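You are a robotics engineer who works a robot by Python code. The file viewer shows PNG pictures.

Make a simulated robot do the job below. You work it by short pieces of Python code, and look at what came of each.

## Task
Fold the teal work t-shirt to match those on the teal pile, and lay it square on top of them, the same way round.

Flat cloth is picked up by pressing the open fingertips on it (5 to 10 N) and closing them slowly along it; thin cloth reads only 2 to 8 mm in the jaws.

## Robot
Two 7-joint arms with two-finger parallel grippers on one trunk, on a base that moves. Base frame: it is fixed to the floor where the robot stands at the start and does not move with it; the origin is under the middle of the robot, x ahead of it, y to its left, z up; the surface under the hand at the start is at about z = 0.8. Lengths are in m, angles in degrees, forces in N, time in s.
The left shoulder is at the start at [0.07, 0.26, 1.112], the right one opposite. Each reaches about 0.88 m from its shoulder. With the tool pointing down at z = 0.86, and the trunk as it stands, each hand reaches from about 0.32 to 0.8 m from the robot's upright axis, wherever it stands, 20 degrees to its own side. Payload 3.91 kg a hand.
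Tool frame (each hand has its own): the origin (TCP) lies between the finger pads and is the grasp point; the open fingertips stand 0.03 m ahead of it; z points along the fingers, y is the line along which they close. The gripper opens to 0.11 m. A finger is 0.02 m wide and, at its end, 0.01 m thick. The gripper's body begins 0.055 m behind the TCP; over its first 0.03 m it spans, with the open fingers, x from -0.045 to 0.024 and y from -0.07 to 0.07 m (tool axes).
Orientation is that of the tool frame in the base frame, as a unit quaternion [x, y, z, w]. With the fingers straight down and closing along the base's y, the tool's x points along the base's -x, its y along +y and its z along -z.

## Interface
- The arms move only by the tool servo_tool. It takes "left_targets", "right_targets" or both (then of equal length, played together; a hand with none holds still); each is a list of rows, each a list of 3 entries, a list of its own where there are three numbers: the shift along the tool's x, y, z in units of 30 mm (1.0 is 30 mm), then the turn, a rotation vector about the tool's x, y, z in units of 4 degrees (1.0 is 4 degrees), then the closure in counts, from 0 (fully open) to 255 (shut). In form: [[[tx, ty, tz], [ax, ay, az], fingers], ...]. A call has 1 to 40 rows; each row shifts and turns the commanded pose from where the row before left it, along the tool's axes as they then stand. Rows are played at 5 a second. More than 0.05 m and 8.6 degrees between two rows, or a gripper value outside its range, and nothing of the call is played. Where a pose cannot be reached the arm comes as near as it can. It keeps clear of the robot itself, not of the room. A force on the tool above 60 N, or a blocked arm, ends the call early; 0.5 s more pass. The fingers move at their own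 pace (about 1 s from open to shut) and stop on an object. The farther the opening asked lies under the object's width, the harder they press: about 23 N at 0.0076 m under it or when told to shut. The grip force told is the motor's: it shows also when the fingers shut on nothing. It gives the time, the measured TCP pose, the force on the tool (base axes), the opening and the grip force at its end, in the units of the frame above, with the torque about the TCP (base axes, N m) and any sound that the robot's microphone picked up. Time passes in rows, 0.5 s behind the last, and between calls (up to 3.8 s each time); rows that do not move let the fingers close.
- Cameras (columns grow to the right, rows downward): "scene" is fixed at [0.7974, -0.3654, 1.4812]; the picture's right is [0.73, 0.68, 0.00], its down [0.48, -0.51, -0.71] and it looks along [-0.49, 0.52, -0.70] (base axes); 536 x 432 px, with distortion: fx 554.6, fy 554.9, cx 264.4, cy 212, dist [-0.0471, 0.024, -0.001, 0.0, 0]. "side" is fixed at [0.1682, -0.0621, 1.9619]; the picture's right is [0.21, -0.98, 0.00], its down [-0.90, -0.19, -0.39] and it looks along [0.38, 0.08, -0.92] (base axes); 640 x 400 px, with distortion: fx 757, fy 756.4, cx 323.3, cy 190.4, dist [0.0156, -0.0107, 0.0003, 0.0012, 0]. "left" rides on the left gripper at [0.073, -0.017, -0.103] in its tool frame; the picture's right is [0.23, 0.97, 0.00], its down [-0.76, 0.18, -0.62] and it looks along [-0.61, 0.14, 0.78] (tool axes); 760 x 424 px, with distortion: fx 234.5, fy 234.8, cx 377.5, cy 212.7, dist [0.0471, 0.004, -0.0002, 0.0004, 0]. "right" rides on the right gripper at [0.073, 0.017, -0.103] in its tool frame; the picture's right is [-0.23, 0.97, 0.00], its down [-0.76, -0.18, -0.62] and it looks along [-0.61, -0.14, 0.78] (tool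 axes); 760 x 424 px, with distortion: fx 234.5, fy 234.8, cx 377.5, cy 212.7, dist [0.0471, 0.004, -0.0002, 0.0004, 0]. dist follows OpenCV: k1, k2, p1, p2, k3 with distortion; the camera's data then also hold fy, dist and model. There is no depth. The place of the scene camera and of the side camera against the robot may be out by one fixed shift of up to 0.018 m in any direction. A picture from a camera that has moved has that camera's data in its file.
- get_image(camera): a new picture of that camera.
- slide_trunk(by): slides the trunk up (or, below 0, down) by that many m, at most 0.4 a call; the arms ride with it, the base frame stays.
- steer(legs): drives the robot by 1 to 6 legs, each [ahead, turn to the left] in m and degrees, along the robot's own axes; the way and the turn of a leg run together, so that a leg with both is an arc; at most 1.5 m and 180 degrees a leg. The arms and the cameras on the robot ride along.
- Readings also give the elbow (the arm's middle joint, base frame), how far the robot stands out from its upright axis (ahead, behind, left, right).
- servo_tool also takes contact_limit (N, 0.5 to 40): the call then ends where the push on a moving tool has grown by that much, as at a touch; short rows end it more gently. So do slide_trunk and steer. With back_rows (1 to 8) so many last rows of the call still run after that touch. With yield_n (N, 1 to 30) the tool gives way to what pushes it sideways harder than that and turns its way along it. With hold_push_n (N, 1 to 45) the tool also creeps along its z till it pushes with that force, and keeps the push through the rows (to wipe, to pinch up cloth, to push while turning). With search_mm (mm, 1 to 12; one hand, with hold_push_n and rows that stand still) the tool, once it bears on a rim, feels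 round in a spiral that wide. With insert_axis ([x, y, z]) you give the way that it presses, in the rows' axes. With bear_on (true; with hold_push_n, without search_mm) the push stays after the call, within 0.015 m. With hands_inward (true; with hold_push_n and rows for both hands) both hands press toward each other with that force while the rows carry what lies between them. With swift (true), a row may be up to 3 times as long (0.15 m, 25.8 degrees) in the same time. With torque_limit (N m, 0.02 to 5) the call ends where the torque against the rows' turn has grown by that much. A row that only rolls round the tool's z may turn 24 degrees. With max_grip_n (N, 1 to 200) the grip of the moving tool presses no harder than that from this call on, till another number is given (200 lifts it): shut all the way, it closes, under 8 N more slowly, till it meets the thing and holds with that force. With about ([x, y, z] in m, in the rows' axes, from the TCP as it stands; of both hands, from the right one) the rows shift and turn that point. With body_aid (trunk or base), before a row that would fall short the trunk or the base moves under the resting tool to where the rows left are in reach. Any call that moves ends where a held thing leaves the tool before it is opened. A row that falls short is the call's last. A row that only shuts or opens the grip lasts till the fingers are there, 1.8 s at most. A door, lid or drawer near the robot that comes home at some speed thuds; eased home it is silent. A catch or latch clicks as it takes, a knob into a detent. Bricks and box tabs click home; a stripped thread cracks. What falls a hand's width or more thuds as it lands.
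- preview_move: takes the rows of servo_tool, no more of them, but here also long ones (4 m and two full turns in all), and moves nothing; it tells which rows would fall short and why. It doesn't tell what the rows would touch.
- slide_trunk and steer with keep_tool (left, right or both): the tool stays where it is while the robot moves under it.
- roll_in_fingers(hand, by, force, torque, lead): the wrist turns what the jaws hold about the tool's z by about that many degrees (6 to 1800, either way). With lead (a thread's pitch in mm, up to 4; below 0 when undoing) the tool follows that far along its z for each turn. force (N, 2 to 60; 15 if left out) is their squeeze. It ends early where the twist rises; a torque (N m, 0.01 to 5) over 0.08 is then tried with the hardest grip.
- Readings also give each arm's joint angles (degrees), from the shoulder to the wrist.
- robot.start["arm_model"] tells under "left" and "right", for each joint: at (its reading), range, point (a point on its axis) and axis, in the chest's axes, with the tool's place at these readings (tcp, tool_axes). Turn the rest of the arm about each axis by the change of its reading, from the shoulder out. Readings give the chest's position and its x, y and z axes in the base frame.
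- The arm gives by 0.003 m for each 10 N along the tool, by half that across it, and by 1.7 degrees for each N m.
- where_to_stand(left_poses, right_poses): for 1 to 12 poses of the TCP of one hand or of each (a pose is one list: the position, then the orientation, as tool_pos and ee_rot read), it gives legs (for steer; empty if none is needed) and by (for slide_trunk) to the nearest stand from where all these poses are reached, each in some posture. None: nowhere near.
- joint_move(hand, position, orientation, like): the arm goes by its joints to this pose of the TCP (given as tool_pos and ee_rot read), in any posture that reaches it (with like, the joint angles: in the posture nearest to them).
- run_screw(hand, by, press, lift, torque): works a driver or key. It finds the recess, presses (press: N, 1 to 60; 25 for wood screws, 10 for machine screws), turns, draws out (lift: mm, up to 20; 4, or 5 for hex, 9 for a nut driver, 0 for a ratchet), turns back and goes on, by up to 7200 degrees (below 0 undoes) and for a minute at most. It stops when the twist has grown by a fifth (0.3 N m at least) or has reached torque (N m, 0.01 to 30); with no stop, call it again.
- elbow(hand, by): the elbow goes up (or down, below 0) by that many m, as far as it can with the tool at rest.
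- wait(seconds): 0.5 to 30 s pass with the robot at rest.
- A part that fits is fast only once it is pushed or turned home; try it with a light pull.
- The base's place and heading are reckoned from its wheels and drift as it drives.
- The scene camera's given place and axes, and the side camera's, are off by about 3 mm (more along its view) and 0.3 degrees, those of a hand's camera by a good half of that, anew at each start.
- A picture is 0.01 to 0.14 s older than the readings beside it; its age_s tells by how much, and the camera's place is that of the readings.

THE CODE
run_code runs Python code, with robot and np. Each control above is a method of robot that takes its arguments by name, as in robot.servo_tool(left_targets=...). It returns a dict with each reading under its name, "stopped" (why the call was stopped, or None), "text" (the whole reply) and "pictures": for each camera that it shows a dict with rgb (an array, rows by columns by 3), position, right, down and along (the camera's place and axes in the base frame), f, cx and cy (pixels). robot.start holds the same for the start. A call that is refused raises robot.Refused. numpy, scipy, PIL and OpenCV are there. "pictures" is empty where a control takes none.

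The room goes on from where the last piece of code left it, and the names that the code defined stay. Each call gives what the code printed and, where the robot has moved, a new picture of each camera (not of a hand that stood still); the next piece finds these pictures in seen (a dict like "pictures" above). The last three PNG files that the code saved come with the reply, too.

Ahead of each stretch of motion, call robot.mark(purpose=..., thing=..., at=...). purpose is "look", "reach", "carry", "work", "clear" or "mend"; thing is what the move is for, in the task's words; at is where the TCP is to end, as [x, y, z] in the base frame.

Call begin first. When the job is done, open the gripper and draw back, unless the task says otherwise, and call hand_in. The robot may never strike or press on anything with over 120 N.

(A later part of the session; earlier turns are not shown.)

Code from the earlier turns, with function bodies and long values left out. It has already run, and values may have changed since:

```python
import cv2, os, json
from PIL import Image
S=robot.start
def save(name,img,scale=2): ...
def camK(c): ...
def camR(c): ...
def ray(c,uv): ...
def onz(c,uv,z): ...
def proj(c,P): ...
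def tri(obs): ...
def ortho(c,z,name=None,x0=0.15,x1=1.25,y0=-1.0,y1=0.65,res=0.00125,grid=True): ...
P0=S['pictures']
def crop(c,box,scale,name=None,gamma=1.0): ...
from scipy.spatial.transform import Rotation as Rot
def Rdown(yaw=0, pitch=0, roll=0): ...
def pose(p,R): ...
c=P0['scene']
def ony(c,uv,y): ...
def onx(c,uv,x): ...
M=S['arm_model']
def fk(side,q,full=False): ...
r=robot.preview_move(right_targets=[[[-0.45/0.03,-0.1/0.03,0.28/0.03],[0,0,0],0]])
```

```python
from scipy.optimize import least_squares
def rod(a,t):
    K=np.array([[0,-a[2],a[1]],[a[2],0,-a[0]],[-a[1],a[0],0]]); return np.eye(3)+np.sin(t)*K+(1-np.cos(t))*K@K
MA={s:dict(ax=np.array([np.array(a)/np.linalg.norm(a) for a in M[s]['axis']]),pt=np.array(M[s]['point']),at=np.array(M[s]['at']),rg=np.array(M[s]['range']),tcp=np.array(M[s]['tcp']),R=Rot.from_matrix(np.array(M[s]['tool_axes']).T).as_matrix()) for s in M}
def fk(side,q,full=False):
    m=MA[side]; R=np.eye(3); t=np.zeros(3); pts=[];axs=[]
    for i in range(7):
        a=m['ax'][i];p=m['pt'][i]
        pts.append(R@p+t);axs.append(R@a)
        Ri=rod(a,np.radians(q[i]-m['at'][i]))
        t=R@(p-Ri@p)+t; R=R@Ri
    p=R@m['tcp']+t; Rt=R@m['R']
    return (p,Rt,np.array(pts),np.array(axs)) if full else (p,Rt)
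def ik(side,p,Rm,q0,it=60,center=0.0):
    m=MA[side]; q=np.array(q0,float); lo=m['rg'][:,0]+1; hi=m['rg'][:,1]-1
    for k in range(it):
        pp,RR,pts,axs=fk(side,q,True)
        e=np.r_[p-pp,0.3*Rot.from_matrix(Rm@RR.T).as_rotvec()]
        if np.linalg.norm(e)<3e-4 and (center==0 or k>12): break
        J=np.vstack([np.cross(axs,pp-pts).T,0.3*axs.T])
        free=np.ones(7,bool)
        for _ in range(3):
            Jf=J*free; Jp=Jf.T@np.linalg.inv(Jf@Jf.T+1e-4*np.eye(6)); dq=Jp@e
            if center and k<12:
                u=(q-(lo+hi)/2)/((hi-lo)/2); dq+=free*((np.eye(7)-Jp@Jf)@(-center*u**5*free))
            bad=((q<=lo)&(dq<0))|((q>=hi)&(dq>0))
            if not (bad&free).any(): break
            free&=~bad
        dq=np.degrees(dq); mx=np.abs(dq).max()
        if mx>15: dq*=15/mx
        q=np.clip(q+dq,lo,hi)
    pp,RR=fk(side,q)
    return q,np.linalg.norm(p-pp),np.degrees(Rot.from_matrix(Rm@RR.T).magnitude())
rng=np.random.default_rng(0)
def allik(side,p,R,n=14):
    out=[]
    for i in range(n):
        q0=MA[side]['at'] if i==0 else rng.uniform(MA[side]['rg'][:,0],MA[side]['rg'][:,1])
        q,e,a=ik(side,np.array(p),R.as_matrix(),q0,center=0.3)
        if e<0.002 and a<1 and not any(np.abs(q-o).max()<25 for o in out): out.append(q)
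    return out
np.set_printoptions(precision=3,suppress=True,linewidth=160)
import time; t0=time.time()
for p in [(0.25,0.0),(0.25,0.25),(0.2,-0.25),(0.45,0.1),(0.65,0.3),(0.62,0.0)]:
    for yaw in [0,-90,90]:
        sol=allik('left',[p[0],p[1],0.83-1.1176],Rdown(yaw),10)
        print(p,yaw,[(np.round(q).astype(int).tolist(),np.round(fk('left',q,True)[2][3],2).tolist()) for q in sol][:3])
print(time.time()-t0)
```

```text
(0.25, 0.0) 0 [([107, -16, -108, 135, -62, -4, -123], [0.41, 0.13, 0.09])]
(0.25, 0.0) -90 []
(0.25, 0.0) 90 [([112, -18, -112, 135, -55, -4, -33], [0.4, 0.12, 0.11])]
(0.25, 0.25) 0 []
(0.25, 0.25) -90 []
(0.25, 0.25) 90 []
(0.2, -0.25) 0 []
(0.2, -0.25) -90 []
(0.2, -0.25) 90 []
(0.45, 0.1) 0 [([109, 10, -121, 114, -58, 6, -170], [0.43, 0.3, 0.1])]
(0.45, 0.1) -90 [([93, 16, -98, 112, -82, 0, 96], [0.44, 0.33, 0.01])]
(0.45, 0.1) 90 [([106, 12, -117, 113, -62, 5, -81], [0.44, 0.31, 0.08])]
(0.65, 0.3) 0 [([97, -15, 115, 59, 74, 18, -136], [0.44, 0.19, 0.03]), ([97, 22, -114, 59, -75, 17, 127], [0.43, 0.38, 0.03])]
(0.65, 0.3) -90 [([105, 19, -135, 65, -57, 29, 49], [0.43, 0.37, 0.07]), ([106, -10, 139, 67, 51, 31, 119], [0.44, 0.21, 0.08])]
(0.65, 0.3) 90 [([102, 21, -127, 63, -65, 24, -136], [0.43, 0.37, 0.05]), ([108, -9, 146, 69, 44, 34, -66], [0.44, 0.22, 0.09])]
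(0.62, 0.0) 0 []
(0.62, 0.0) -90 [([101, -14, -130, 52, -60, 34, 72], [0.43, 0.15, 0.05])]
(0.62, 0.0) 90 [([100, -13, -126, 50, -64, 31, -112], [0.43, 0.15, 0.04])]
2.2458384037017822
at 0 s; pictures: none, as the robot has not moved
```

```python
from scipy import ndimage as ndi
def tealness(c):
    im=c['rgb'].astype(float); return (im[...,1]-im[...,0])/(im[...,1]+im[...,0]+10)
def edge_pts(c,A,B,z,n=25,w=0.02):
    # sub-pixel teal/wood edge along the world segment A-B
    T=ndi.gaussian_filter(c['rgb'][...,0].astype(float),0.6); Tn=tealness(c)
    A=np.array(A);B=np.array(B); d=(B-A)/np.linalg.norm(B-A); nn=np.array([-d[1],d[0]]); out=[]
    for t in np.linspace(0,1,n):
        s=np.linspace(-w,w,81); W=A+(B-A)*t+s[:,None]*nn
        uv=proj(c,np.c_[W,np.full(len(s),z)])
        if uv.min()<1 or uv[:,0].max()>T.shape[1]-2 or uv[:,1].max()>T.shape[0]-2: continue
        v=ndi.map_coordinates(T,[uv[:,1],uv[:,0]],order=1); tn=ndi.map_coordinates(Tn,[uv[:,1],uv[:,0]],order=1)
        if not (tn.max()>0.08 and tn.min()<-0.08): continue
        g=np.abs(np.gradient(ndi.gaussian_filter1d(v,1.5))); out.append(uv[np.argmax(g)])
    return np.array(out)
segs={'L':((0.32,0.236),(0.68,0.268)),'R':((0.36,-0.258),(0.71,-0.228)),'H':((0.29,0.21),(0.33,-0.24))}
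E={}
for k in P0:
    for s,(A,B) in segs.items():
        e=edge_pts(P0[k],A,B,0.8,w=0.02 if s!='H' else 0.013)
        if len(e)>4:
            W=np.array([onz(P0[k],uv,0.8) for uv in e]); E[k,s]=e
            if s=='H': pf=np.polyfit(W[:,1],W[:,0],1); print(k,s,len(e),'x at y=0',round(pf[1],4),'ang',round(-np.degrees(np.arctan(pf[0])),2),np.std(W[:,0]-np.polyval(pf,W[:,1])).round(4))
            else: pf=np.polyfit(W[:,0],W[:,1],1); print(k,s,len(e),'y at x=.5',round(np.polyval(pf,0.5),4),'ang',round(np.degrees(np.arctan(pf[0])),2),np.std(W[:,1]-np.polyval(pf,W[:,0])).round(4))
lm={'hemL':(154.5,382),'slowL':(176,146),'tipL':(144,74.5),'pitL':(203,139.5),'shL':(246,31.5),'neckL':(323,12),'neckR':(406,19.5),'shR':(476,54),'tipR':(572,120),'slowR':(523,183.5),'pitR':(494,172)}
for k,v in lm.items(): print(k,onz(P0['side'],v,0.8))
print('hand cams',onz(P0['left'],(456,39),0.8),onz(P0['left'],(418.5,237),0.8),onz(P0['right'],(641.5,193),0.8),onz(P0['right'],(667.5,229),0.8),onz(P0['right'],(313,86),0.8))
```

```text
scene L 25 y at x=.5 0.2405 ang 5.62 0.0003
scene R 7 y at x=.5 -0.257 ang 5.46 0.0001
scene H 25 x at y=0 0.3062 ang 5.46 0.0041
right L 21 y at x=.5 0.252 ang 5.11 0.0002
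right R 25 y at x=.5 -0.2465 ang 5.18 0.0002
right H 13 x at y=0 0.3029 ang 6.56 0.0038
left L 25 y at x=.5 0.2531 ang 4.88 0.0003
left R 21 y at x=.5 -0.2484 ang 4.96 0.0002
left H 10 x at y=0 0.3053 ang 4.88 0.0001
side L 10 y at x=.5 0.2446 ang 5.13 0.0002
side R 10 y at x=.5 -0.2527 ang 5.04 0.0002
hemL [0.291 0.224 0.8  ]
slowL [0.679 0.304 0.8  ]
tipL [0.804 0.4   0.8  ]
pitL [0.701 0.263 0.8  ]
shL [0.931 0.245 0.8  ]
neckL [1.002 0.116 0.8  ]
neckR [ 1.017 -0.037  0.8  ]
shR [ 0.97  -0.173  0.8  ]
tipR [ 0.87  -0.353  0.8  ]
slowR [ 0.733 -0.283  0.8  ]
pitR [ 0.744 -0.233  0.8  ]
hand cams [0.286 0.235 0.8  ] [0.68  0.317 0.8  ] [0.678 0.319 0.8  ] [0.801 0.412 0.8  ] [ 0.333 -0.26   0.8  ]
at 0 s; pictures: none, as the robot has not moved
```

```python
TH=np.radians(5.05); O=np.array([0.3085,-0.0138]); eu=np.array([np.cos(TH),np.sin(TH)]); ev=np.array([-np.sin(TH),np.cos(TH)])
def W(u,v,z): return np.r_[O+u*eu+v*ev,z]
def UV(p): d=np.array(p[:2])-O; return np.array([d@eu,d@ev])
SOFF=np.array([-0.001,0.0075,0])
for k,v in lm.items(): print(k,UV(onz(P0['side'],v,0.8)+SOFF))
def tochest(p,R,base):
    bx,by,h,dz=base; Rz=Rot.from_euler('z',-h,degrees=True)
    return Rz.apply(np.array(p)-[bx,by,1.1176+dz]),Rz*R
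def Rt(spin,lean_u=0,lean_v=0):
    # spin: yaw of the tool about its own axis (0 = start pose) in the shirt frame; leans: fingers toward +u, +v
    return Rot.from_euler('z',TH)*Rot.from_euler('x',lean_v,degrees=True)*Rot.from_euler('y',-lean_u,degrees=True)*Rot.from_euler('z',spin,degrees=True)*Rot.from_quat([0,1,0,0])
def tcp_from_tip(tip,R): return np.array(tip)-0.03*R.apply([0,0,1])
def margin(side,q):
    r=MA[side]['rg']; return np.minimum(q-r[:,0],r[:,1]-q)
def follow(side,poses,base,q0=None):
    if q0 is None: q0=[110,10,-120,100,-55,10,0]
    q=np.array(q0,float); worst=0; mm=99; Q=[]
    for i,(p,R) in enumerate(poses):
        pc,Rc=tochest(p,R,base); q,e,a=ik(side,pc,Rc.as_matrix(),q,it=30,center=0.4)
        worst=max(worst,e+a*0.003); mm=min(mm,margin(side,q).min()); Q.append(q)
    return worst,mm,np.array(Q)
def foldpath(sg,u,v0,lean_u,lean_end,n=4,vf=0.135,spin=180):
    r=v0-vf; out=[]
    for t in np.linspace(0,1,n):
        R=Rt(spin,lean_u,sg*lean_end*t)
        out.append((tcp_from_tip(W(u,sg*(vf+r*np.cos(np.pi*t)),0.803+0.85*r*np.sin(np.pi*t)),R),R))
    return out
t0=time.time(); res=[]
for bx in (0.05,0.1,0.15):
  for by in (-0.05,0.02):
    for h in (-30,-42,-55):
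      for dz in (0,0.08,0.16):
        b=(bx,by,h,dz)
        f=follow('left',foldpath(-1,0.52,0.35,15,20),b); n=follow('right',foldpath(-1,0.02,0.23,0,20),b)
        res.append((min(f[1],n[1]) if max(f[0],n[0])<0.003 else -max(f[0],n[0]),b,round(f[0],3),round(f[1]),round(n[0],3),round(n[1]),f[2][:,3].min().round(),n[2][:,3].max().round()))
res.sort(key=lambda r:-r[0])
for r in res[:20]: print(r)
print(time.time()-t0)
```

```text
hemL [0.004 0.246]
slowL [0.397 0.292]
tipL [0.53  0.377]
pitL [0.415 0.248]
shL [0.642 0.211]
neckL [0.702 0.076]
neckR [ 0.704 -0.078]
shR [ 0.644 -0.209]
tipR [ 0.529 -0.379]
slowR [ 0.399 -0.298]
pitR [ 0.414 -0.249]
(np.float64(-0.09265460926718815), (0.15, 0.02, -30, 0), np.float64(0.073), 1, np.float64(0.093), 1, np.float64(16.0), np.float64(143.0))
(np.float64(-0.1108020951353063), (0.05, 0.02, -42, 0.16), np.float64(0.111), 1, np.float64(0.106), 1, np.float64(3.0), np.float64(105.0))
(np.float64(-0.11189818435627243), (0.1, 0.02, -30, 0), np.float64(0.112), 1, np.float64(0.08), 1, np.float64(16.0), np.float64(137.0))
(np.float64(-0.11867447395787806), (0.05, 0.02, -42, 0.08), np.float64(0.119), 1, np.float64(0.119), 1, np.float64(3.0), np.float64(111.0))
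(np.float64(-0.11910380675856011), (0.05, 0.02, -42, 0), np.float64(0.084), 1, np.float64(0.119), 1, np.float64(14.0), np.float64(114.0))
(np.float64(-0.11980926181145549), (0.1, 0.02, -30, 0.08), np.float64(0.12), 1, np.float64(0.084), 1, np.float64(12.0), np.float64(134.0))
(np.float64(-0.12055681526566459), (0.05, -0.05, -30, 0.16), np.float64(0.121), 1, np.float64(0.117), 1, np.float64(10.0), np.float64(111.0))
(np.float64(-0.12811732694284148), (0.05, -0.05, -30, 0.08), np.float64(0.104), 1, np.float64(0.128), 1, np.float64(11.0), np.float64(118.0))
(np.float64(-0.1285551109029241), (0.05, -0.05, -30, 0), np.float64(0.095), 1, np.float64(0.129), 1, np.float64(15.0), np.float64(122.0))
(np.float64(-0.12887037739241558), (0.1, -0.05, -30, 0.16), np.float64(0.129), 1, np.float64(0.12), 1, np.float64(3.0), np.float64(121.0))
(np.float64(-0.12979665696377657), (0.15, 0.02, -55, 0.16), np.float64(0.0), 11, np.float64(0.13), 1, np.float64(31.0), np.float64(118.0))
(np.float64(-0.13219443610442427), (0.1, 0.02, -55, 0.16), np.float64(0.01), 1, np.float64(0.132), 1, np.float64(23.0), np.float64(109.0))
(np.float64(-0.1343952729583323), (0.15, -0.05, -55, 0.16), np.float64(0.0), 10, np.float64(0.134), 1, np.float64(59.0), np.float64(116.0))
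(np.float64(-0.13639356601608926), (0.1, 0.02, -30, 0.16), np.float64(0.136), 1, np.float64(0.076), 1, np.float64(10.0), np.float64(126.0))
(np.float64(-0.13692891319190825), (0.1, -0.05, -30, 0.08), np.float64(0.137), 1, np.float64(0.133), 1, np.float64(3.0), np.float64(129.0))
(np.float64(-0.13782173730346095), (0.05, 0.02, -55, 0.16), np.float64(0.048), 1, np.float64(0.138), 1, np.float64(25.0), np.float64(101.0))
(np.float64(-0.13878145898357674), (0.1, -0.05, -55, 0.16), np.float64(0.0), 11, np.float64(0.139), 1, np.float64(42.0), np.float64(109.0))
(np.float64(-0.14487183632144063), (0.1, -0.05, -30, 0), np.float64(0.145), 1, np.float64(0.135), 1, np.float64(3.0), np.float64(133.0))
(np.float64(-0.14749107872067418), (0.05, -0.05, -55, 0.16), np.float64(0.0), 6, np.float64(0.147), 1, np.float64(17.0), np.float64(101.0))
(np.float64(-0.14941251060820393), (0.05, -0.05, -42, 0.16), np.float64(0.121), 1, np.float64(0.149), 1, np.float64(3.0), np.float64(103.0))
2.2325572967529297
at 0 s; pictures: none, as the robot has not moved
```

```python
for b in [(0.1,0.0,-45,0.0),(0.1,0.0,-45,0.16)]:
    for side,path in (('left',foldpath(-1,0.52,0.35,15,20)),('right',foldpath(-1,0.02,0.23,0,20))):
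        w,m,Q=follow(side,path,b); print(b,side,round(w,3)); print(Q.round())
        for p,R in path:
            pc,Rc=tochest(p,R,b); print('   ',pc,[q.round().astype(int).tolist() for q in allik(side,pc,Rc,12)][:3])
```

```text
(0.1, 0.0, -45, 0.0) left 0.185
[[  89.   -2. -146.   13.  -65.   40.  -11.]
 [ 100.    5. -146.    3.  -83.   50.  -37.]
 [ 101.   29. -146.    3.  -83.   60.  -60.]
 [  82.   50. -101.    3.  -83.   39.  -86.]]
    [ 0.754  0.306 -0.286] [[95, -5, 137, 31, 46, 44, 93], [63, 3, -14, 43, 19, -96, -144]]
    [ 0.669  0.377 -0.128] [[124, 26, -140, 74, -60, 22, 7], [116, -14, 116, 73, 64, 20, 78]]
    [ 0.502  0.517 -0.128] [[132, 2, 120, 109, 51, 11, 32], [129, 69, -116, 105, -83, 2, -4]]
    [ 0.417  0.588 -0.287] [[108, 21, 115, 108, 72, -13, 14], [-65, 86, 59, 110, -60, -9, -24], [83, 93, -92, 110, -57, -9, -23]]
(0.1, 0.0, -45, 0.0) right 0.144
[[ 106.   -6. -110.  120.  -64.    3.  -15.]
 [ 120.  -16. -103.  123.  -63.   13.   -2.]
 [ 114.  -22.  -89.  121.  -81.   16.    6.]
 [  97.  -22.  -95.  121.  -83.    1.    3.]]
    [ 0.346  0.005 -0.285] [[112, -9, -117, 121, -54, 4, -14]]
    [ 0.307  0.038 -0.215] [[128, -18, -110, 123, -51, 14, -1]]
    [ 0.232  0.101 -0.215] []
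    [ 0.193  0.134 -0.286] []
(0.1, 0.0, -45, 0.16) left 0.17
[[  74.   -2. -146.    8.  -49.   35.   -1.]
 [  89.   11.  -84.    3.  -81.  -10.  -48.]
 [  85.   36.  -77.    3.  -83.   -1.  -74.]
 [  50.   53.  -20.    3.  -75.  -12. -109.]]
    [ 0.754  0.306 -0.446] []
    [ 0.669  0.377 -0.288] [[48, 16, -19, 75, 49, -112, -169], [44, 7, 10, 80, -17, -109, -126], [89, 35, -94, 67, -77, -13, -8]]
    [ 0.502  0.517 -0.288] [[114, 8, 131, 107, 46, -8, 31], [-48, 146, -15, 109, 0, -3, 14], [58, 70, -52, 103, -83, -20, -13]]
    [ 0.417  0.588 -0.447] [[-7, 53, 17, 91, -69, -30, -58], [95, 79, -146, 97, -15, -10, -25], [96, 35, 146, 95, 47, -18, 12]]
(0.1, 0.0, -45, 0.16) right 0.125
[[  79.   -6. -116.  104.  -68.  -16.  -30.]
 [  92.  -20. -116.  113.  -71.   -9.   -9.]
 [  81.  -22. -108.  111.  -83.  -14.   -6.]
 [  63.  -22. -114.   99.  -83.  -31.  -16.]]
    [ 0.346  0.005 -0.445] [[85, -9, -124, 105, -59, -13, -28]]
    [ 0.307  0.038 -0.375] [[96, -22, -120, 113, -65, -8, -7]]
    [ 0.232  0.101 -0.375] []
    [ 0.193  0.134 -0.446] []
at 0 s; pictures: none, as the robot has not moved
```

```python
def fkb(side,Q):
    # batch FK: Q (n,7) degrees -> tcp, R, joint points
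    m=MA[side]; n=len(Q); R=np.tile(np.eye(3),(n,1,1)); t=np.zeros((n,3)); pts=[]
    for i in range(7):
        a=m['ax'][i];p=m['pt'][i]; pts.append(R@p+t)
        K=np.array([[0,-a[2],a[1]],[a[2],0,-a[0]],[-a[1],a[0],0]]); th=np.radians(Q[:,i]-m['at'][i])[:,None,None]
        Ri=np.eye(3)+np.sin(th)*K+(1-np.cos(th))*(K@K)
        t=np.einsum('nij,nj->ni',R,p-Ri@p)+t; R=R@Ri
    return R@m['tcp']+t,R@m['R'],np.stack(pts,1)
def RtM(spin,lu,lv):
    e=np.stack([np.broadcast_to(spin,np.shape(lu)),-np.asarray(lu),np.asarray(lv)],-1)
    return (Rot.from_euler('z',TH)*Rot.from_euler('zyx',e,degrees=True)*Rot.from_quat([0,1,0,0])).as_matrix()
def optimise(tasks,b0,bw=(0,0,0,0),q0=None,marg=12,verbose=True):
    # tasks: list of dict(side,tips(n,3),spin(n),lu(n),lv(n),wu(n),wv(n),ws(n))
    ns=[len(t['tips']) for t in tasks]
    x0=[np.array(b0,float)*[100,100,1,100]]
    for j,(t,n) in enumerate(zip(tasks,ns)):
        x0.append(np.c_[np.tile(t.get('q0',[105,15,-115,90,-55,10,0]),(n,1)),t['spin'],t['lu'],t['lv']].ravel())
    x0=np.concatenate(x0).astype(float)
    def unpack(x):
        b=x[:4]/[100,100,1,100]; o=4; out=[]
        for n in ns: out.append(x[o:o+10*n].reshape(n,10)); o+=10*n
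        return b,out
    def f(x):
        b,Xs=unpack(x); r=[(x[:4]-x0[:4])*np.array(bw)]
        Rz=Rot.from_euler('z',b[2],degrees=True).as_matrix()
        for t,X in zip(tasks,Xs):
            p,R,pts=fkb(t['side'],X[:,:7]); Rw=Rz@R; tip=p@Rz.T+[b[0],b[1],1.1176+b[3]]+0.03*Rw[:,:,2]
            Rd=RtM(X[:,7],X[:,8],X[:,9])
            r.append(((tip-t['tips'])*3000).ravel()); r.append((Rot.from_matrix(Rd@Rw.transpose(0,2,1)).as_rotvec()*600).ravel())
            rg=MA[t['side']]['rg'].copy(); rg[3,0]=15
            mg=np.minimum(X[:,:7]-rg[:,0],rg[:,1]-X[:,:7]); r.append((np.maximum(0,marg-mg)*1.5).ravel())
            r.append((np.diff(X[:,:7],axis=0)*0.02).ravel()); r.append(np.diff(X[:,8])*0.3)
            r+= [(X[:,7]-t['spin'])*t['ws'],(X[:,8]-t['lu'])*t['wu'],(X[:,9]-t['lv'])*t['wv']]
        return np.concatenate(r)
    s=least_squares(f,x0,max_nfev=60); b,Xs=unpack(s.x)
    if verbose:
        print('cost',round(s.cost,1),'base',b)
        for t,X in zip(tasks,Xs): print(t['side']); print(X.round().astype(int))
    return s.cost,b,Xs
def foldtask(side,sg,u,v0,lu,n=4,vf=0.135):
    t=np.linspace(0,1,n); r=v0-vf
    tips=np.array([W(u,sg*(vf+r*np.cos(np.pi*a)),0.803+0.85*r*np.sin(np.pi*a)) for a in t])
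    return dict(side=side,tips=tips,spin=np.full(n,180.),lu=np.full(n,float(lu)),lv=sg*20*t,wu=np.full(n,0.2),wv=np.r_[5,np.full(n-1,0.1)],ws=np.full(n,0.3))
t0=time.time()
r1=optimise([foldtask('left',-1,0.52,0.35,0),foldtask('right',-1,0.02,0.23,0)],(0.08,-0.05,-40,0.05))
r1=optimise([foldtask('right',-1,0.52,0.35,0),foldtask('left',-1,0.02,0.23,0)],(0.08,-0.1,10,0.05))
print(time.time()-t0)
```

```text
cost 6.1 base [  0.304   0.214 -73.468   0.157]
left
[[  80   15 -135   27  -54   34   17  180    0    0]
 [ 109   45 -128   92  -61   10   35  180    0   -5]
 [ 124   75 -135  132  -72   -3   42  180   -1   -3]
 [  81   91 -135  129  -29  -31    5  180   -1  -12]]
right
[[  93    2 -135  100  -45   -4  -74  180    0    0]
 [ 100    0 -128  119  -56  -15  -54  180    0   -7]
 [  94  -11 -122  132  -70  -23  -28  180    0   -9]
 [  79  -11 -126  126  -72  -31  -32  180    1   -5]]
cost 6.7 base [ 0.316 -0.492 73.177  0.098]
right
[[ 103   75 -135  124  -60  -13   21  180   -1    0]
 [ 127   57 -135  118  -72   13   32  180   -1   -3]
 [ 110   21 -135   62  -72   36   15  180    0   -7]
 [  85    9 -135   27  -52   35   13  180    1    7]]
left
[[  87  -11 -117  132  -72  -19  -17  180   -1    0]
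 [ 100    4 -113  132  -59   -2  -34  180   -1   -9]
 [ 104   13 -122  118  -52   10  -56  180   -1  -13]
 [  97   13 -130  101  -46   17  -71  180    0  -18]]
4.278688192367554
at 0 s; pictures: none, as the robot has not moved
```

```python
t0=time.time()
for bx in (0.0,0.06,0.12,0.18):
  for by in (-0.08,0.0,0.08):
    c1,b1,X1=optimise([foldtask('left',-1,0.52,0.35,0),foldtask('right',-1,0.02,0.23,0)],(bx,by,-45,0.05),bw=(30,30,0,0),verbose=False)
    print(bx,by,'cost',round(c1),b1,'leans far',X1[0][:,8].round(),X1[0][:,9].round(),'near',X1[1][:,8].round(),X1[1][:,9].round(),'spin',X1[0][:,7].round(),X1[1][:,7].round())
print(time.time()-t0)
```

```text
0.0 -0.08 cost 93 [  0.     -0.08  -41.106  -0.118] leans far [35. 20. 12.  9.] [ -0. -12. -30. -22.] near [10.  7.  7.  7.] [ 0.  9. 29. 45.] spin [180. 180. 180. 180.] [180. 180. 180. 180.]
0.0 0.0 cost 109 [  0.     -0.    -51.48   -0.059] leans far [39. 21. 12.  9.] [ -0.  -9. -41. -28.] near [12. 10. 10. 11.] [ 0. 10. 29. 41.] spin [180. 180. 180. 180.] [180. 180. 180. 180.]
0.0 0.08 cost 139 [  0.      0.08  -65.348  -0.08 ] leans far [39. 21. 13.  9.] [ -0. -17. -41. -19.] near [22. 19. 20. 21.] [ 0. 14. 31. 42.] spin [180. 180. 180. 180.] [180. 180. 180. 180.]
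0.06 -0.08 cost 48 [  0.06   -0.08  -39.62   -0.072] leans far [21. 11.  7.  5.] [ -0.  -8. -28. -20.] near [2. 2. 2. 3.] [ 0.  6. 26. 40.] spin [180. 180. 180. 180.] [180. 180. 180. 180.]
0.06 0.0 cost 53 [  0.06   -0.    -50.476   0.02 ] leans far [24. 13.  7.  5.] [ -0.  -7. -32. -20.] near [3. 4. 5. 6.] [ 0.  6. 24. 33.] spin [180. 180. 180. 180.] [180. 180. 180. 180.]
0.06 0.08 cost 62 [  0.06    0.08  -64.008  -0.028] leans far [23. 13.  8.  6.] [ -0. -13. -43. -23.] near [10.  9. 11. 12.] [ 0.  8. 23. 33.] spin [180. 180. 180. 180.] [180. 180. 180. 180.]
0.12 -0.08 cost 30 [  0.12  -0.08 -36.34  -0.06] leans far [10.  6.  3.  2.] [ -0.  -7. -22. -19.] near [-1. -0. -0. -1.] [-0.  2. 23. 37.] spin [180. 180. 180. 180.] [180. 180. 180. 180.]
0.12 0.0 cost 25 [  0.12   -0.    -50.259   0.084] leans far [11.  5.  3.  2.] [ -0.  -6. -21. -19.] near [1. 2. 3. 3.] [-0.  4. 21. 27.] spin [180. 180. 180. 180.] [180. 180. 180. 180.]
0.12 0.08 cost 26 [  0.12    0.08  -63.505   0.051] leans far [9. 5. 3. 2.] [ -0.  -9. -30. -19.] near [3. 4. 5. 7.] [ 0.  2. 18. 25.] spin [180. 180. 180. 180.] [180. 180. 180. 180.]
0.18 -0.08 cost 22 [  0.18   -0.08  -37.707   0.185] leans far [6. 3. 1. 1.] [ -0.  -4. -11. -15.] near [-1. -0.  0.  1.] [ 0. 10. 23. 23.] spin [180. 180. 180. 180.] [180. 180. 180. 180.]
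0.18 0.0 cost 17 [  0.18    0.    -47.551   0.126] leans far [2. 1. 0. 0.] [ -0.  -5. -12. -17.] near [0. 0. 1. 1.] [-0.  2. 18. 22.] spin [180. 180. 180. 180.] [180. 180. 180. 180.]
0.18 0.08 cost 14 [  0.18    0.08  -59.068   0.128] leans far [6. 3. 2. 1.] [ -0.  -5. -22. -17.] near [1. 1. 2. 3.] [-0. -4. 10. 15.] spin [180. 180. 180. 180.] [180. 180. 180. 180.]
23.641754388809204
at 0 s; pictures: none, as the robot has not moved
```

```python
from scipy.spatial.transform import Slerp
last=S
def cur(side,r=None):
    r=r or last; return np.array(r[side+'_tool_pos'],float),Rot.from_quat(r[side+'_ee_rot'])
def mkrows(start,poses,g):
    p0,R0=start; rows=[]
    if np.isscalar(g): g=[g]*len(poses)
    for (p,R),gi in zip(poses,g):
        d=R0.inv().apply(np.array(p)-p0)/0.03; a=np.degrees((R0.inv()*R).as_rotvec())/4
        rows.append([[float(x) for x in d],[float(x) for x in a],float(gi)]); p0,R0=np.array(p),R
    return rows
def basenow(r=None):
    r=r or last; cp=np.array(r['chest position']); ax=np.array(r['chest axes'])
    return (cp[0],cp[1],np.degrees(np.arctan2(ax[0][1],ax[0][0])),cp[2]-1.1176)
def fromchest(p,R,base):
    Rz=Rot.from_euler('z',base[2],degrees=True); return Rz.apply(p)+[base[0],base[1],1.1176+base[3]],Rz*R
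def rebase(poses,bfrom,bto): return [fromchest(*tochest(p,R,bfrom),bto) for p,R in poses]
def pv(L=None,Rr=None,base=None,g=0):
    kw={}
    for s,ps in (('left',L),('right',Rr)):
        if ps is None: continue
        if base is not None: ps=rebase(ps,base,basenow())
        kw[s+'_targets']=mkrows(cur(s),ps,g)
    return robot.preview_move(**kw)['text']
def P(tip,spin,lu=0,lv=0):
    R=Rt(spin,lu,lv); return (tcp_from_tip(tip,R),R)
def tip_of(p,R): return np.array(p)+0.03*R.apply([0,0,1])
def approach(side,base,goal,spin0,spin1,n=8):
    # from the present pose (as it would be at that base) to the goal, spinning the given way round
    p0,R0=rebase([cur(side)],basenow(),base)[0]; tip,lu,lv=goal; out=[]
    for t in np.linspace(0,1,n+1)[1:]:
        tp=tip_of(p0,R0)*(1-t)+np.array(tip)*t; tp[2]=tip_of(p0,R0)[2]*(1-t*t)+tip[2]*t*t
        out.append(P(tp,spin0+(spin1-spin0)*t,lu*t,lv*t))
    return out
def arc(sg,u,v0,lu,lv,n=8,vf=0.135,spin=180,k=0.85):
    r=v0-vf; out=[]
    for t in np.linspace(0,1,n+1)[1:]:
        out.append(P(W(u,sg*(vf+r*np.cos(np.pi*t)),0.805+k*r*np.sin(np.pi*t)),spin,np.interp(t,np.linspace(0,1,len(lu)),lu),np.interp(t,np.linspace(0,1,len(lv)),lv)))
    return out
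for b in [(0.12,0,-50,0.08),(0.12,-0.05,-42,0.05),(0.08,-0.03,-48,0.02),(0.15,-0.03,-45,0.12)]:
    L=approach('left',b,(W(0.52,-0.35,0.803),20,0),b[2]-5,180)+arc(-1,0.52,0.35,[20,10,5,5],[0,-8,-22,-20])
    Rr=approach('right',b,(W(0.02,-0.23,0.803),0,0),b[2]-5,-180)+arc(-1,0.02,0.23,[0,0],[0,5,22,30])
    print(b,pv(L,Rr,b),'\n')
```

```text
(0.12, 0, -50, 0.08) every row is in reach 

(0.12, -0.05, -42, 0.05) every row is in reach 

(0.08, -0.03, -48, 0.02) every row is in reach 

(0.15, -0.03, -45, 0.12) every row is in reach
at 0 s; pictures: scene, side
```

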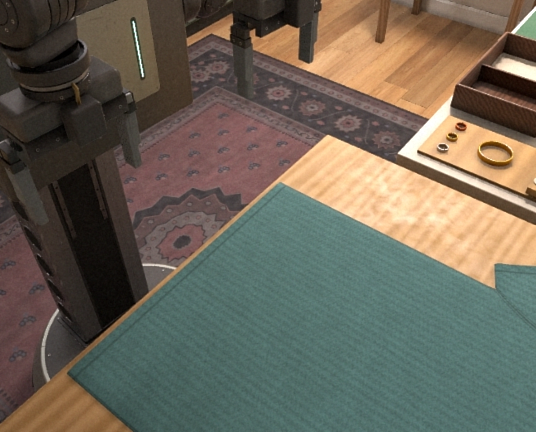

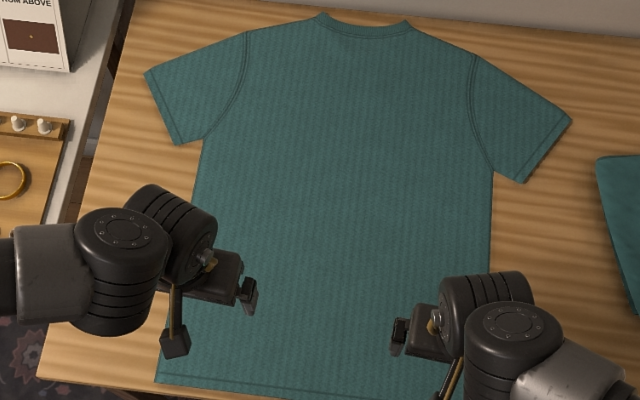

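```python
for b in [(0.12,-0.035,-45,0.06),(0.12,-0.035,-38,0.06),(0.15,-0.035,-42,0.12),(0.18,-0.035,-40,0.15)]:
  for lve in (20,10,0,-15):
    Rr=approach('right',b,(W(0.02,-0.23,0.803),0,0),b[2]-5,-180)+arc(-1,0.02,0.23,[0,0],[0,lve*0.3,lve])
    print(b,'near lean',lve,pv(None,Rr,b)[:200])
  for lu in (20,10):
    L=approach('left',b,(W(0.52,-0.36,0.803),lu,0),b[2]-5,180)+arc(-1,0.52,0.36,[lu,10,5,5],[0,-8,-22,-25])
    print(b,'far lean',lu,pv(L,None,b)[:200])
b=(0.12,-0.035,55,0.06)
Rr=approach('right',b,(W(0.52,0.36,0.803),20,0),b[2]-5,-180)+arc(1,0.52,0.36,[20,10,5,5],[0,8,22,25])
L=approach('left',b,(W(0.02,0.23,0.803),0,0),b[2]-5,180)+arc(1,0.02,0.23,[0,0],[0,-5,-22,-28])
print('mirror',pv(L,Rr,b))
```

```text
(0.12, -0.035, -45, 0.06) near lean 20 every row is in reach
(0.12, -0.035, -45, 0.06) near lean 10 right hand would fall short: row 13, 14, 15, 16 (row 13: joint 2, 5 at its end (1 is at the shoulder); short by 0.011 m and 0.0 degrees; the last pose is in reach with the trunk moved by -0.55 m; with
(0.12, -0.035, -45, 0.06) near lean 0 right hand would fall short: row 13, 14, 15, 16 (row 13: joint 2, 5 at its end (1 is at the shoulder); short by 0.033 m and 0.0 degrees; the last pose is in reach with the trunk moved by -0.55 m; with
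(0.12, -0.035, -45, 0.06) near lean -15 right hand would fall short: row 12, 13, 14, 15, 16 (row 12: joint 2, 5 at its end (1 is at the shoulder); short by 0.019 m and 1.0 degrees; no clear posture reaches the last pose from here; with body
(0.12, -0.035, -45, 0.06) far lean 20 every row is in reach
(0.12, -0.035, -45, 0.06) far lean 10 every row is in reach
(0.12, -0.035, -38, 0.06) near lean 20 every row is in reach
(0.12, -0.035, -38, 0.06) near lean 10 right hand would fall short: row 14, 15, 16 (row 14: joint 2, 5 at its end (1 is at the shoulder); short by 0.009 m and 0.0 degrees; the last pose is in reach with the trunk moved by 0.05 m; with body
(0.12, -0.035, -38, 0.06) near lean 0 right hand would fall short: row 13, 14, 15, 16 (row 13: joint 2, 5 at its end (1 is at the shoulder); short by 0.009 m and 0.0 degrees; the last pose is in reach with the trunk moved by -0.55 m; with
(0.12, -0.035, -38, 0.06) near lean -15 right hand would fall short: row 13, 14, 15, 16 (row 13: joint 2, 5 at its end (1 is at the shoulder); short by 0.035 m and 3.0 degrees; the last pose is in reach with the trunk moved by -0.55 m; with
(0.12, -0.035, -38, 0.06) far lean 20 left hand would fall short: row 8 (row 8: joint 3 at its end (1 is at the shoulder); short by 0.007 m and 2.0 degrees; another posture of the arm reaches the last pose; with body_aid the robot looks f
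(0.12, -0.035, -38, 0.06) far lean 10 left hand would fall short: row 8, 9 (row 8: joint 3 at its end (1 is at the shoulder); short by 0.048 m and 14.0 degrees; another posture of the arm reaches the last pose; with body_aid the robot loo
(0.15, -0.035, -42, 0.12) near lean 20 every row is in reach
(0.15, -0.035, -42, 0.12) near lean 10 right hand would fall short: row 14, 15, 16 (row 14: joint 2, 5 at its end (1 is at the shoulder); short by 0.036 m and 1.0 degrees; the last pose is in reach with the trunk moved by 0.1 m; with body_
(0.15, -0.035, -42, 0.12) near lean 0 right hand would fall short: row 13, 14, 15, 16 (row 13: joint 2, 5 at its end (1 is at the shoulder); short by 0.031 m and 0.0 degrees; the last pose is in reach with the trunk moved by 0.1 m; with b
(0.15, -0.035, -42, 0.12) near lean -15 right hand would fall short: row 12, 13, 14, 15, 16 (row 12: joint 2, 5 at its end (1 is at the shoulder); short by 0.018 m and 1.0 degrees; the last pose is in reach with the trunk moved by -0.6 m; w
(0.15, -0.035, -42, 0.12) far lean 20 every row is in reach
(0.15, -0.035, -42, 0.12) far lean 10 every row is in reach
(0.18, -0.035, -40, 0.15) near lean 20 every row is in reach
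(0.18, -0.035, -40, 0.15) near lean 10 right hand would fall short: row 14, 15, 16 (row 14: joint 2, 5 at its end (1 is at the shoulder); short by 0.036 m and 1.0 degrees; the last pose is in reach with the trunk moved by 0.05 m; with body
(0.18, -0.035, -40, 0.15) near lean 0 right hand would fall short: row 13, 14, 15, 16 (row 13: joint 2, 5 at its end (1 is at the shoulder); short by 0.035 m and 0.0 degrees; the last pose is in reach with the trunk moved by 0.05 m; with 
(0.18, -0.035, -40, 0.15) near lean -15 right hand would fall short: row 12, 13, 14, 15, 16 (row 12: joint 2, 5 at its end (1 is at the shoulder); short by 0.023 m and 1.0 degrees; no clear posture reaches the last pose from here; it does w
(0.18, -0.035, -40, 0.15) far lean 20 every row is in reach
(0.18, -0.035, -40, 0.15) far lean 10 every row is in reach
mirror every row is in reach
at 0 s; pictures: scene, side
```

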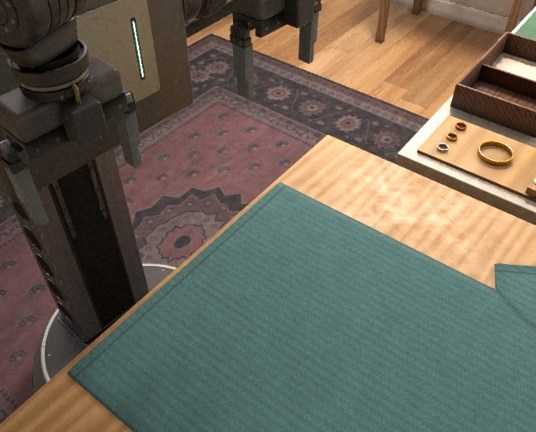

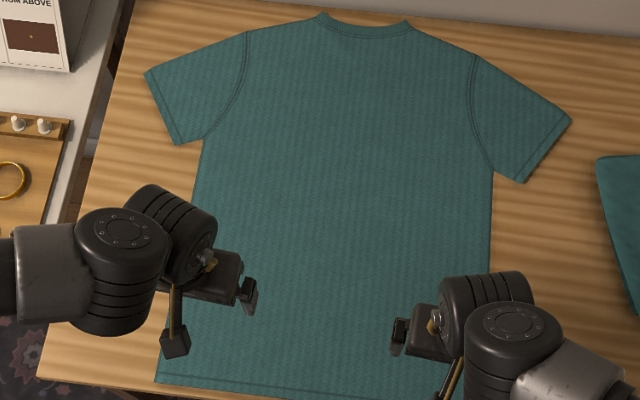

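```python
def show(r,keys=None):
    print('stopped:',r['stopped']); print(r['text'])
robot.mark(purpose='reach',thing='teal work t-shirt, right side',at=[0.85,-0.32,0.83])
last=robot.steer(legs=[[0.135,-45]]); show(last)
last=robot.slide_trunk(by=0.06); show(last); print(basenow())
```

```text
stopped: None
t: 2.9
left_tool_pos: [0.4687, -0.2171, 1.1285]
left_ee_rot: [0.393, 0.919, 0.0, 0.0]
left_force: [0.1, 0.1, -0.3]
left_moment: [-0.02, 0.02, 0.0]
left_gripper_width: 0.11
left_finger_force: 0.0
left_joint angles: [158.3, 18.6, -121.9, 124.9, -45.7, 48.9, -162.4]
left_elbow: [0.529, 0.037, 1.447]
right_tool_pos: [0.2491, -0.4137, 1.1183]
right_ee_rot: [0.391, 0.92, 0.001, 0.0]
right_force: [0.0, -0.3, -0.2]
right_moment: [0.04, 0.01, 0.01]
right_gripper_width: 0.11
right_finger_force: 0.1
right_joint angles: [160.5, 20.9, -125.3, 129.3, -43.3, 47.2, -162.4]
right_elbow: [-0.004, -0.457, 1.448]
trunk travel left (down, up): [-0.622, 0.318]
robot x, y, heading: [0.1197, -0.0518, -46.2]
stands out: [0.41, 0.28, 0.43, 0.45]
chest position: [0.1198, -0.0504, 1.1175]
chest axes: [[0.6926, -0.7214, -0.0005], [0.7214, 0.6926, 0.0005], [0.0, -0.0007, 1.0]]
stopped: None
t: 4.2
left_tool_pos: [0.469, -0.2164, 1.1881]
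left_ee_rot: [0.393, 0.919, 0.0, -0.001]
left_force: [-0.2, 0.1, 0.0]
left_moment: [-0.02, -0.03, 0.0]
left_gripper_width: 0.11
left_finger_force: 0.2
left_joint angles: [158.3, 18.6, -121.9, 125.0, -45.7, 49.0, -162.4]
left_elbow: [0.53, 0.037, 1.506]
right_tool_pos: [0.2493, -0.4129, 1.1776]
right_ee_rot: [0.391, 0.92, 0.0, -0.001]
right_force: [0.2, 0.1, -0.1]
right_moment: [-0.01, 0.04, 0.01]
right_gripper_width: 0.11
right_finger_force: 0.1
right_joint angles: [160.4, 20.9, -125.3, 129.3, -43.3, 47.1, -162.3]
right_elbow: [-0.004, -0.457, 1.507]
trunk travel left (down, up): [-0.682, 0.258]
robot x, y, heading: [0.1197, -0.0518, -46.2]
stands out: [0.41, 0.28, 0.43, 0.45]
chest position: [0.1202, -0.0499, 1.1772]
chest axes: [[0.6924, -0.7215, -0.0004], [0.7215, 0.6924, -0.0001], [0.0003, -0.0003, 1.0]]
(np.float64(0.1202), np.float64(-0.0499), np.float64(-46.17905921484018), np.float64(0.0596000000000001))
at 4 s; pictures: scene, right, left, side
```

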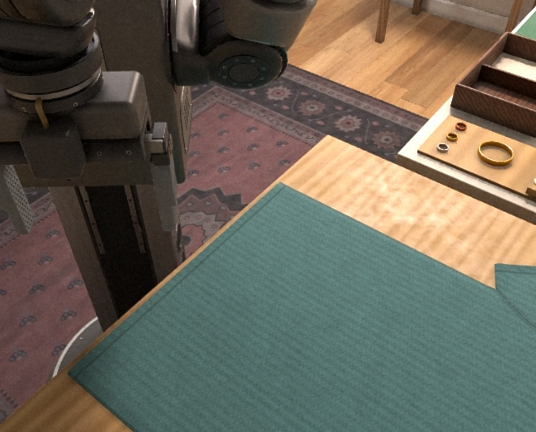

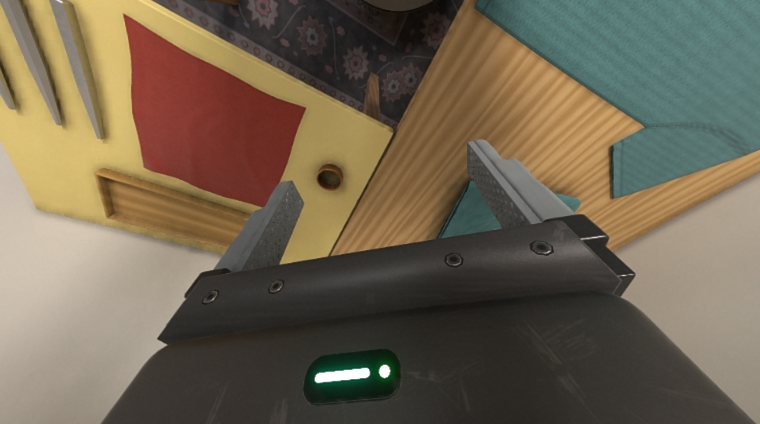

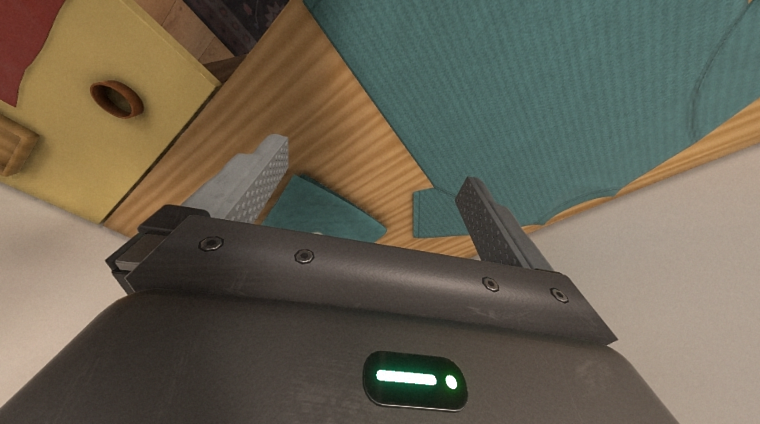

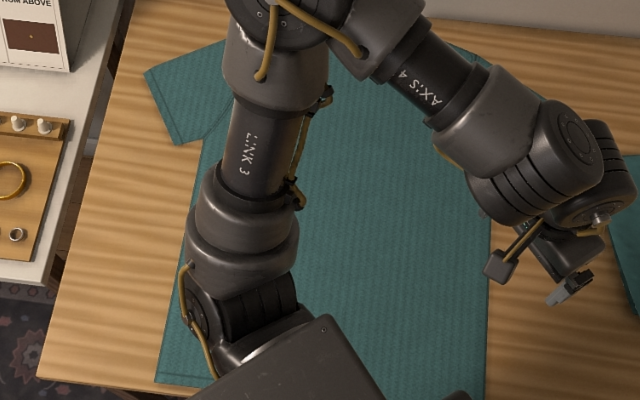

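```python
P1=dict(seen)
CAMT={}
for s in ('left','right'):
    p,R=cur(s); c=seen[s]
    CAMT[s]=(R.inv().apply(c['position']-p),(R.inv().as_matrix()@camR(c).T))
    print(s,CAMT[s][0])
def camat(s,p,R):
    c=dict(seen[s] if s in seen else P1[s]); c['position']=p+R.apply(CAMT[s][0]); A=R.as_matrix()@CAMT[s][1]
    c['right'],c['down'],c['along']=A[:,0],A[:,1],A[:,2]; return c
def visible(s,p,R,pts,w):
    c=camat(s,p,R); uv=proj(c,pts); ok=(uv[:,0]>8)&(uv[:,0]<752)&(uv[:,1]>8)&(uv[:,1]<416)
    o=CAMT[s][0]; D=R.inv().apply(pts-p)-o
    ok&=(D[:,2]>0)&(D[:,0]/D[:,2]>-0.98)
    for z in np.linspace(-0.055,0.03,18):
        q=o+D*((z-o[2])/D[:,2])[:,None]
        ok&=~((np.abs(q[:,0])<0.013)&(np.abs(q[:,1])>w/2-0.002)&(np.abs(q[:,1])<w/2+0.018))
    return ok,uv
pc=np.array([0.73,-0.615]); pa=np.radians(-72); pe=np.array([np.cos(pa),np.sin(pa)]); pn=np.array([-pe[1],pe[0]])
pp=np.array([np.r_[pc+a*pe+b*pn,0.83] for a in np.linspace(-0.19,0.2,9) for b in np.linspace(-0.15,0.15,7)])
res=[]
for x in (0.58,0.64,0.70,0.76):
 for y in (-0.32,-0.38,-0.44):
  for z in (1.03,1.1):
   for spin in (-50,-30,-10,10,30):
    for lu in (0,10,20,30):
     for lv in (0,-10,-20,-30):
        p,R=P([x,y,z],spin,lu,lv); ok,uv=visible('left',p,R,pp,0.05)
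        if ok.all(): res.append((np.hypot(lu-15,lv)*0.01-(y+0.3)*2-spin*0.003,x,y,z,spin,lu,lv,cv2.contourArea(cv2.convexHull(uv.astype(np.float32)))**0.5))
res.sort()
for r in res[:25]: print(np.round(r,2))
crop(seen['left'],(240,150,460,260),6,'c1.png',0.7)
ortho(seen['right'],0.8,'o_right.png');ortho(seen['left'],0.8,'o_left.png');
```

```text
left [ 0.072 -0.017 -0.104]
right [ 0.073  0.016 -0.103]
at 4 s; pictures: c1.png, o_right.png, o_left.png
```

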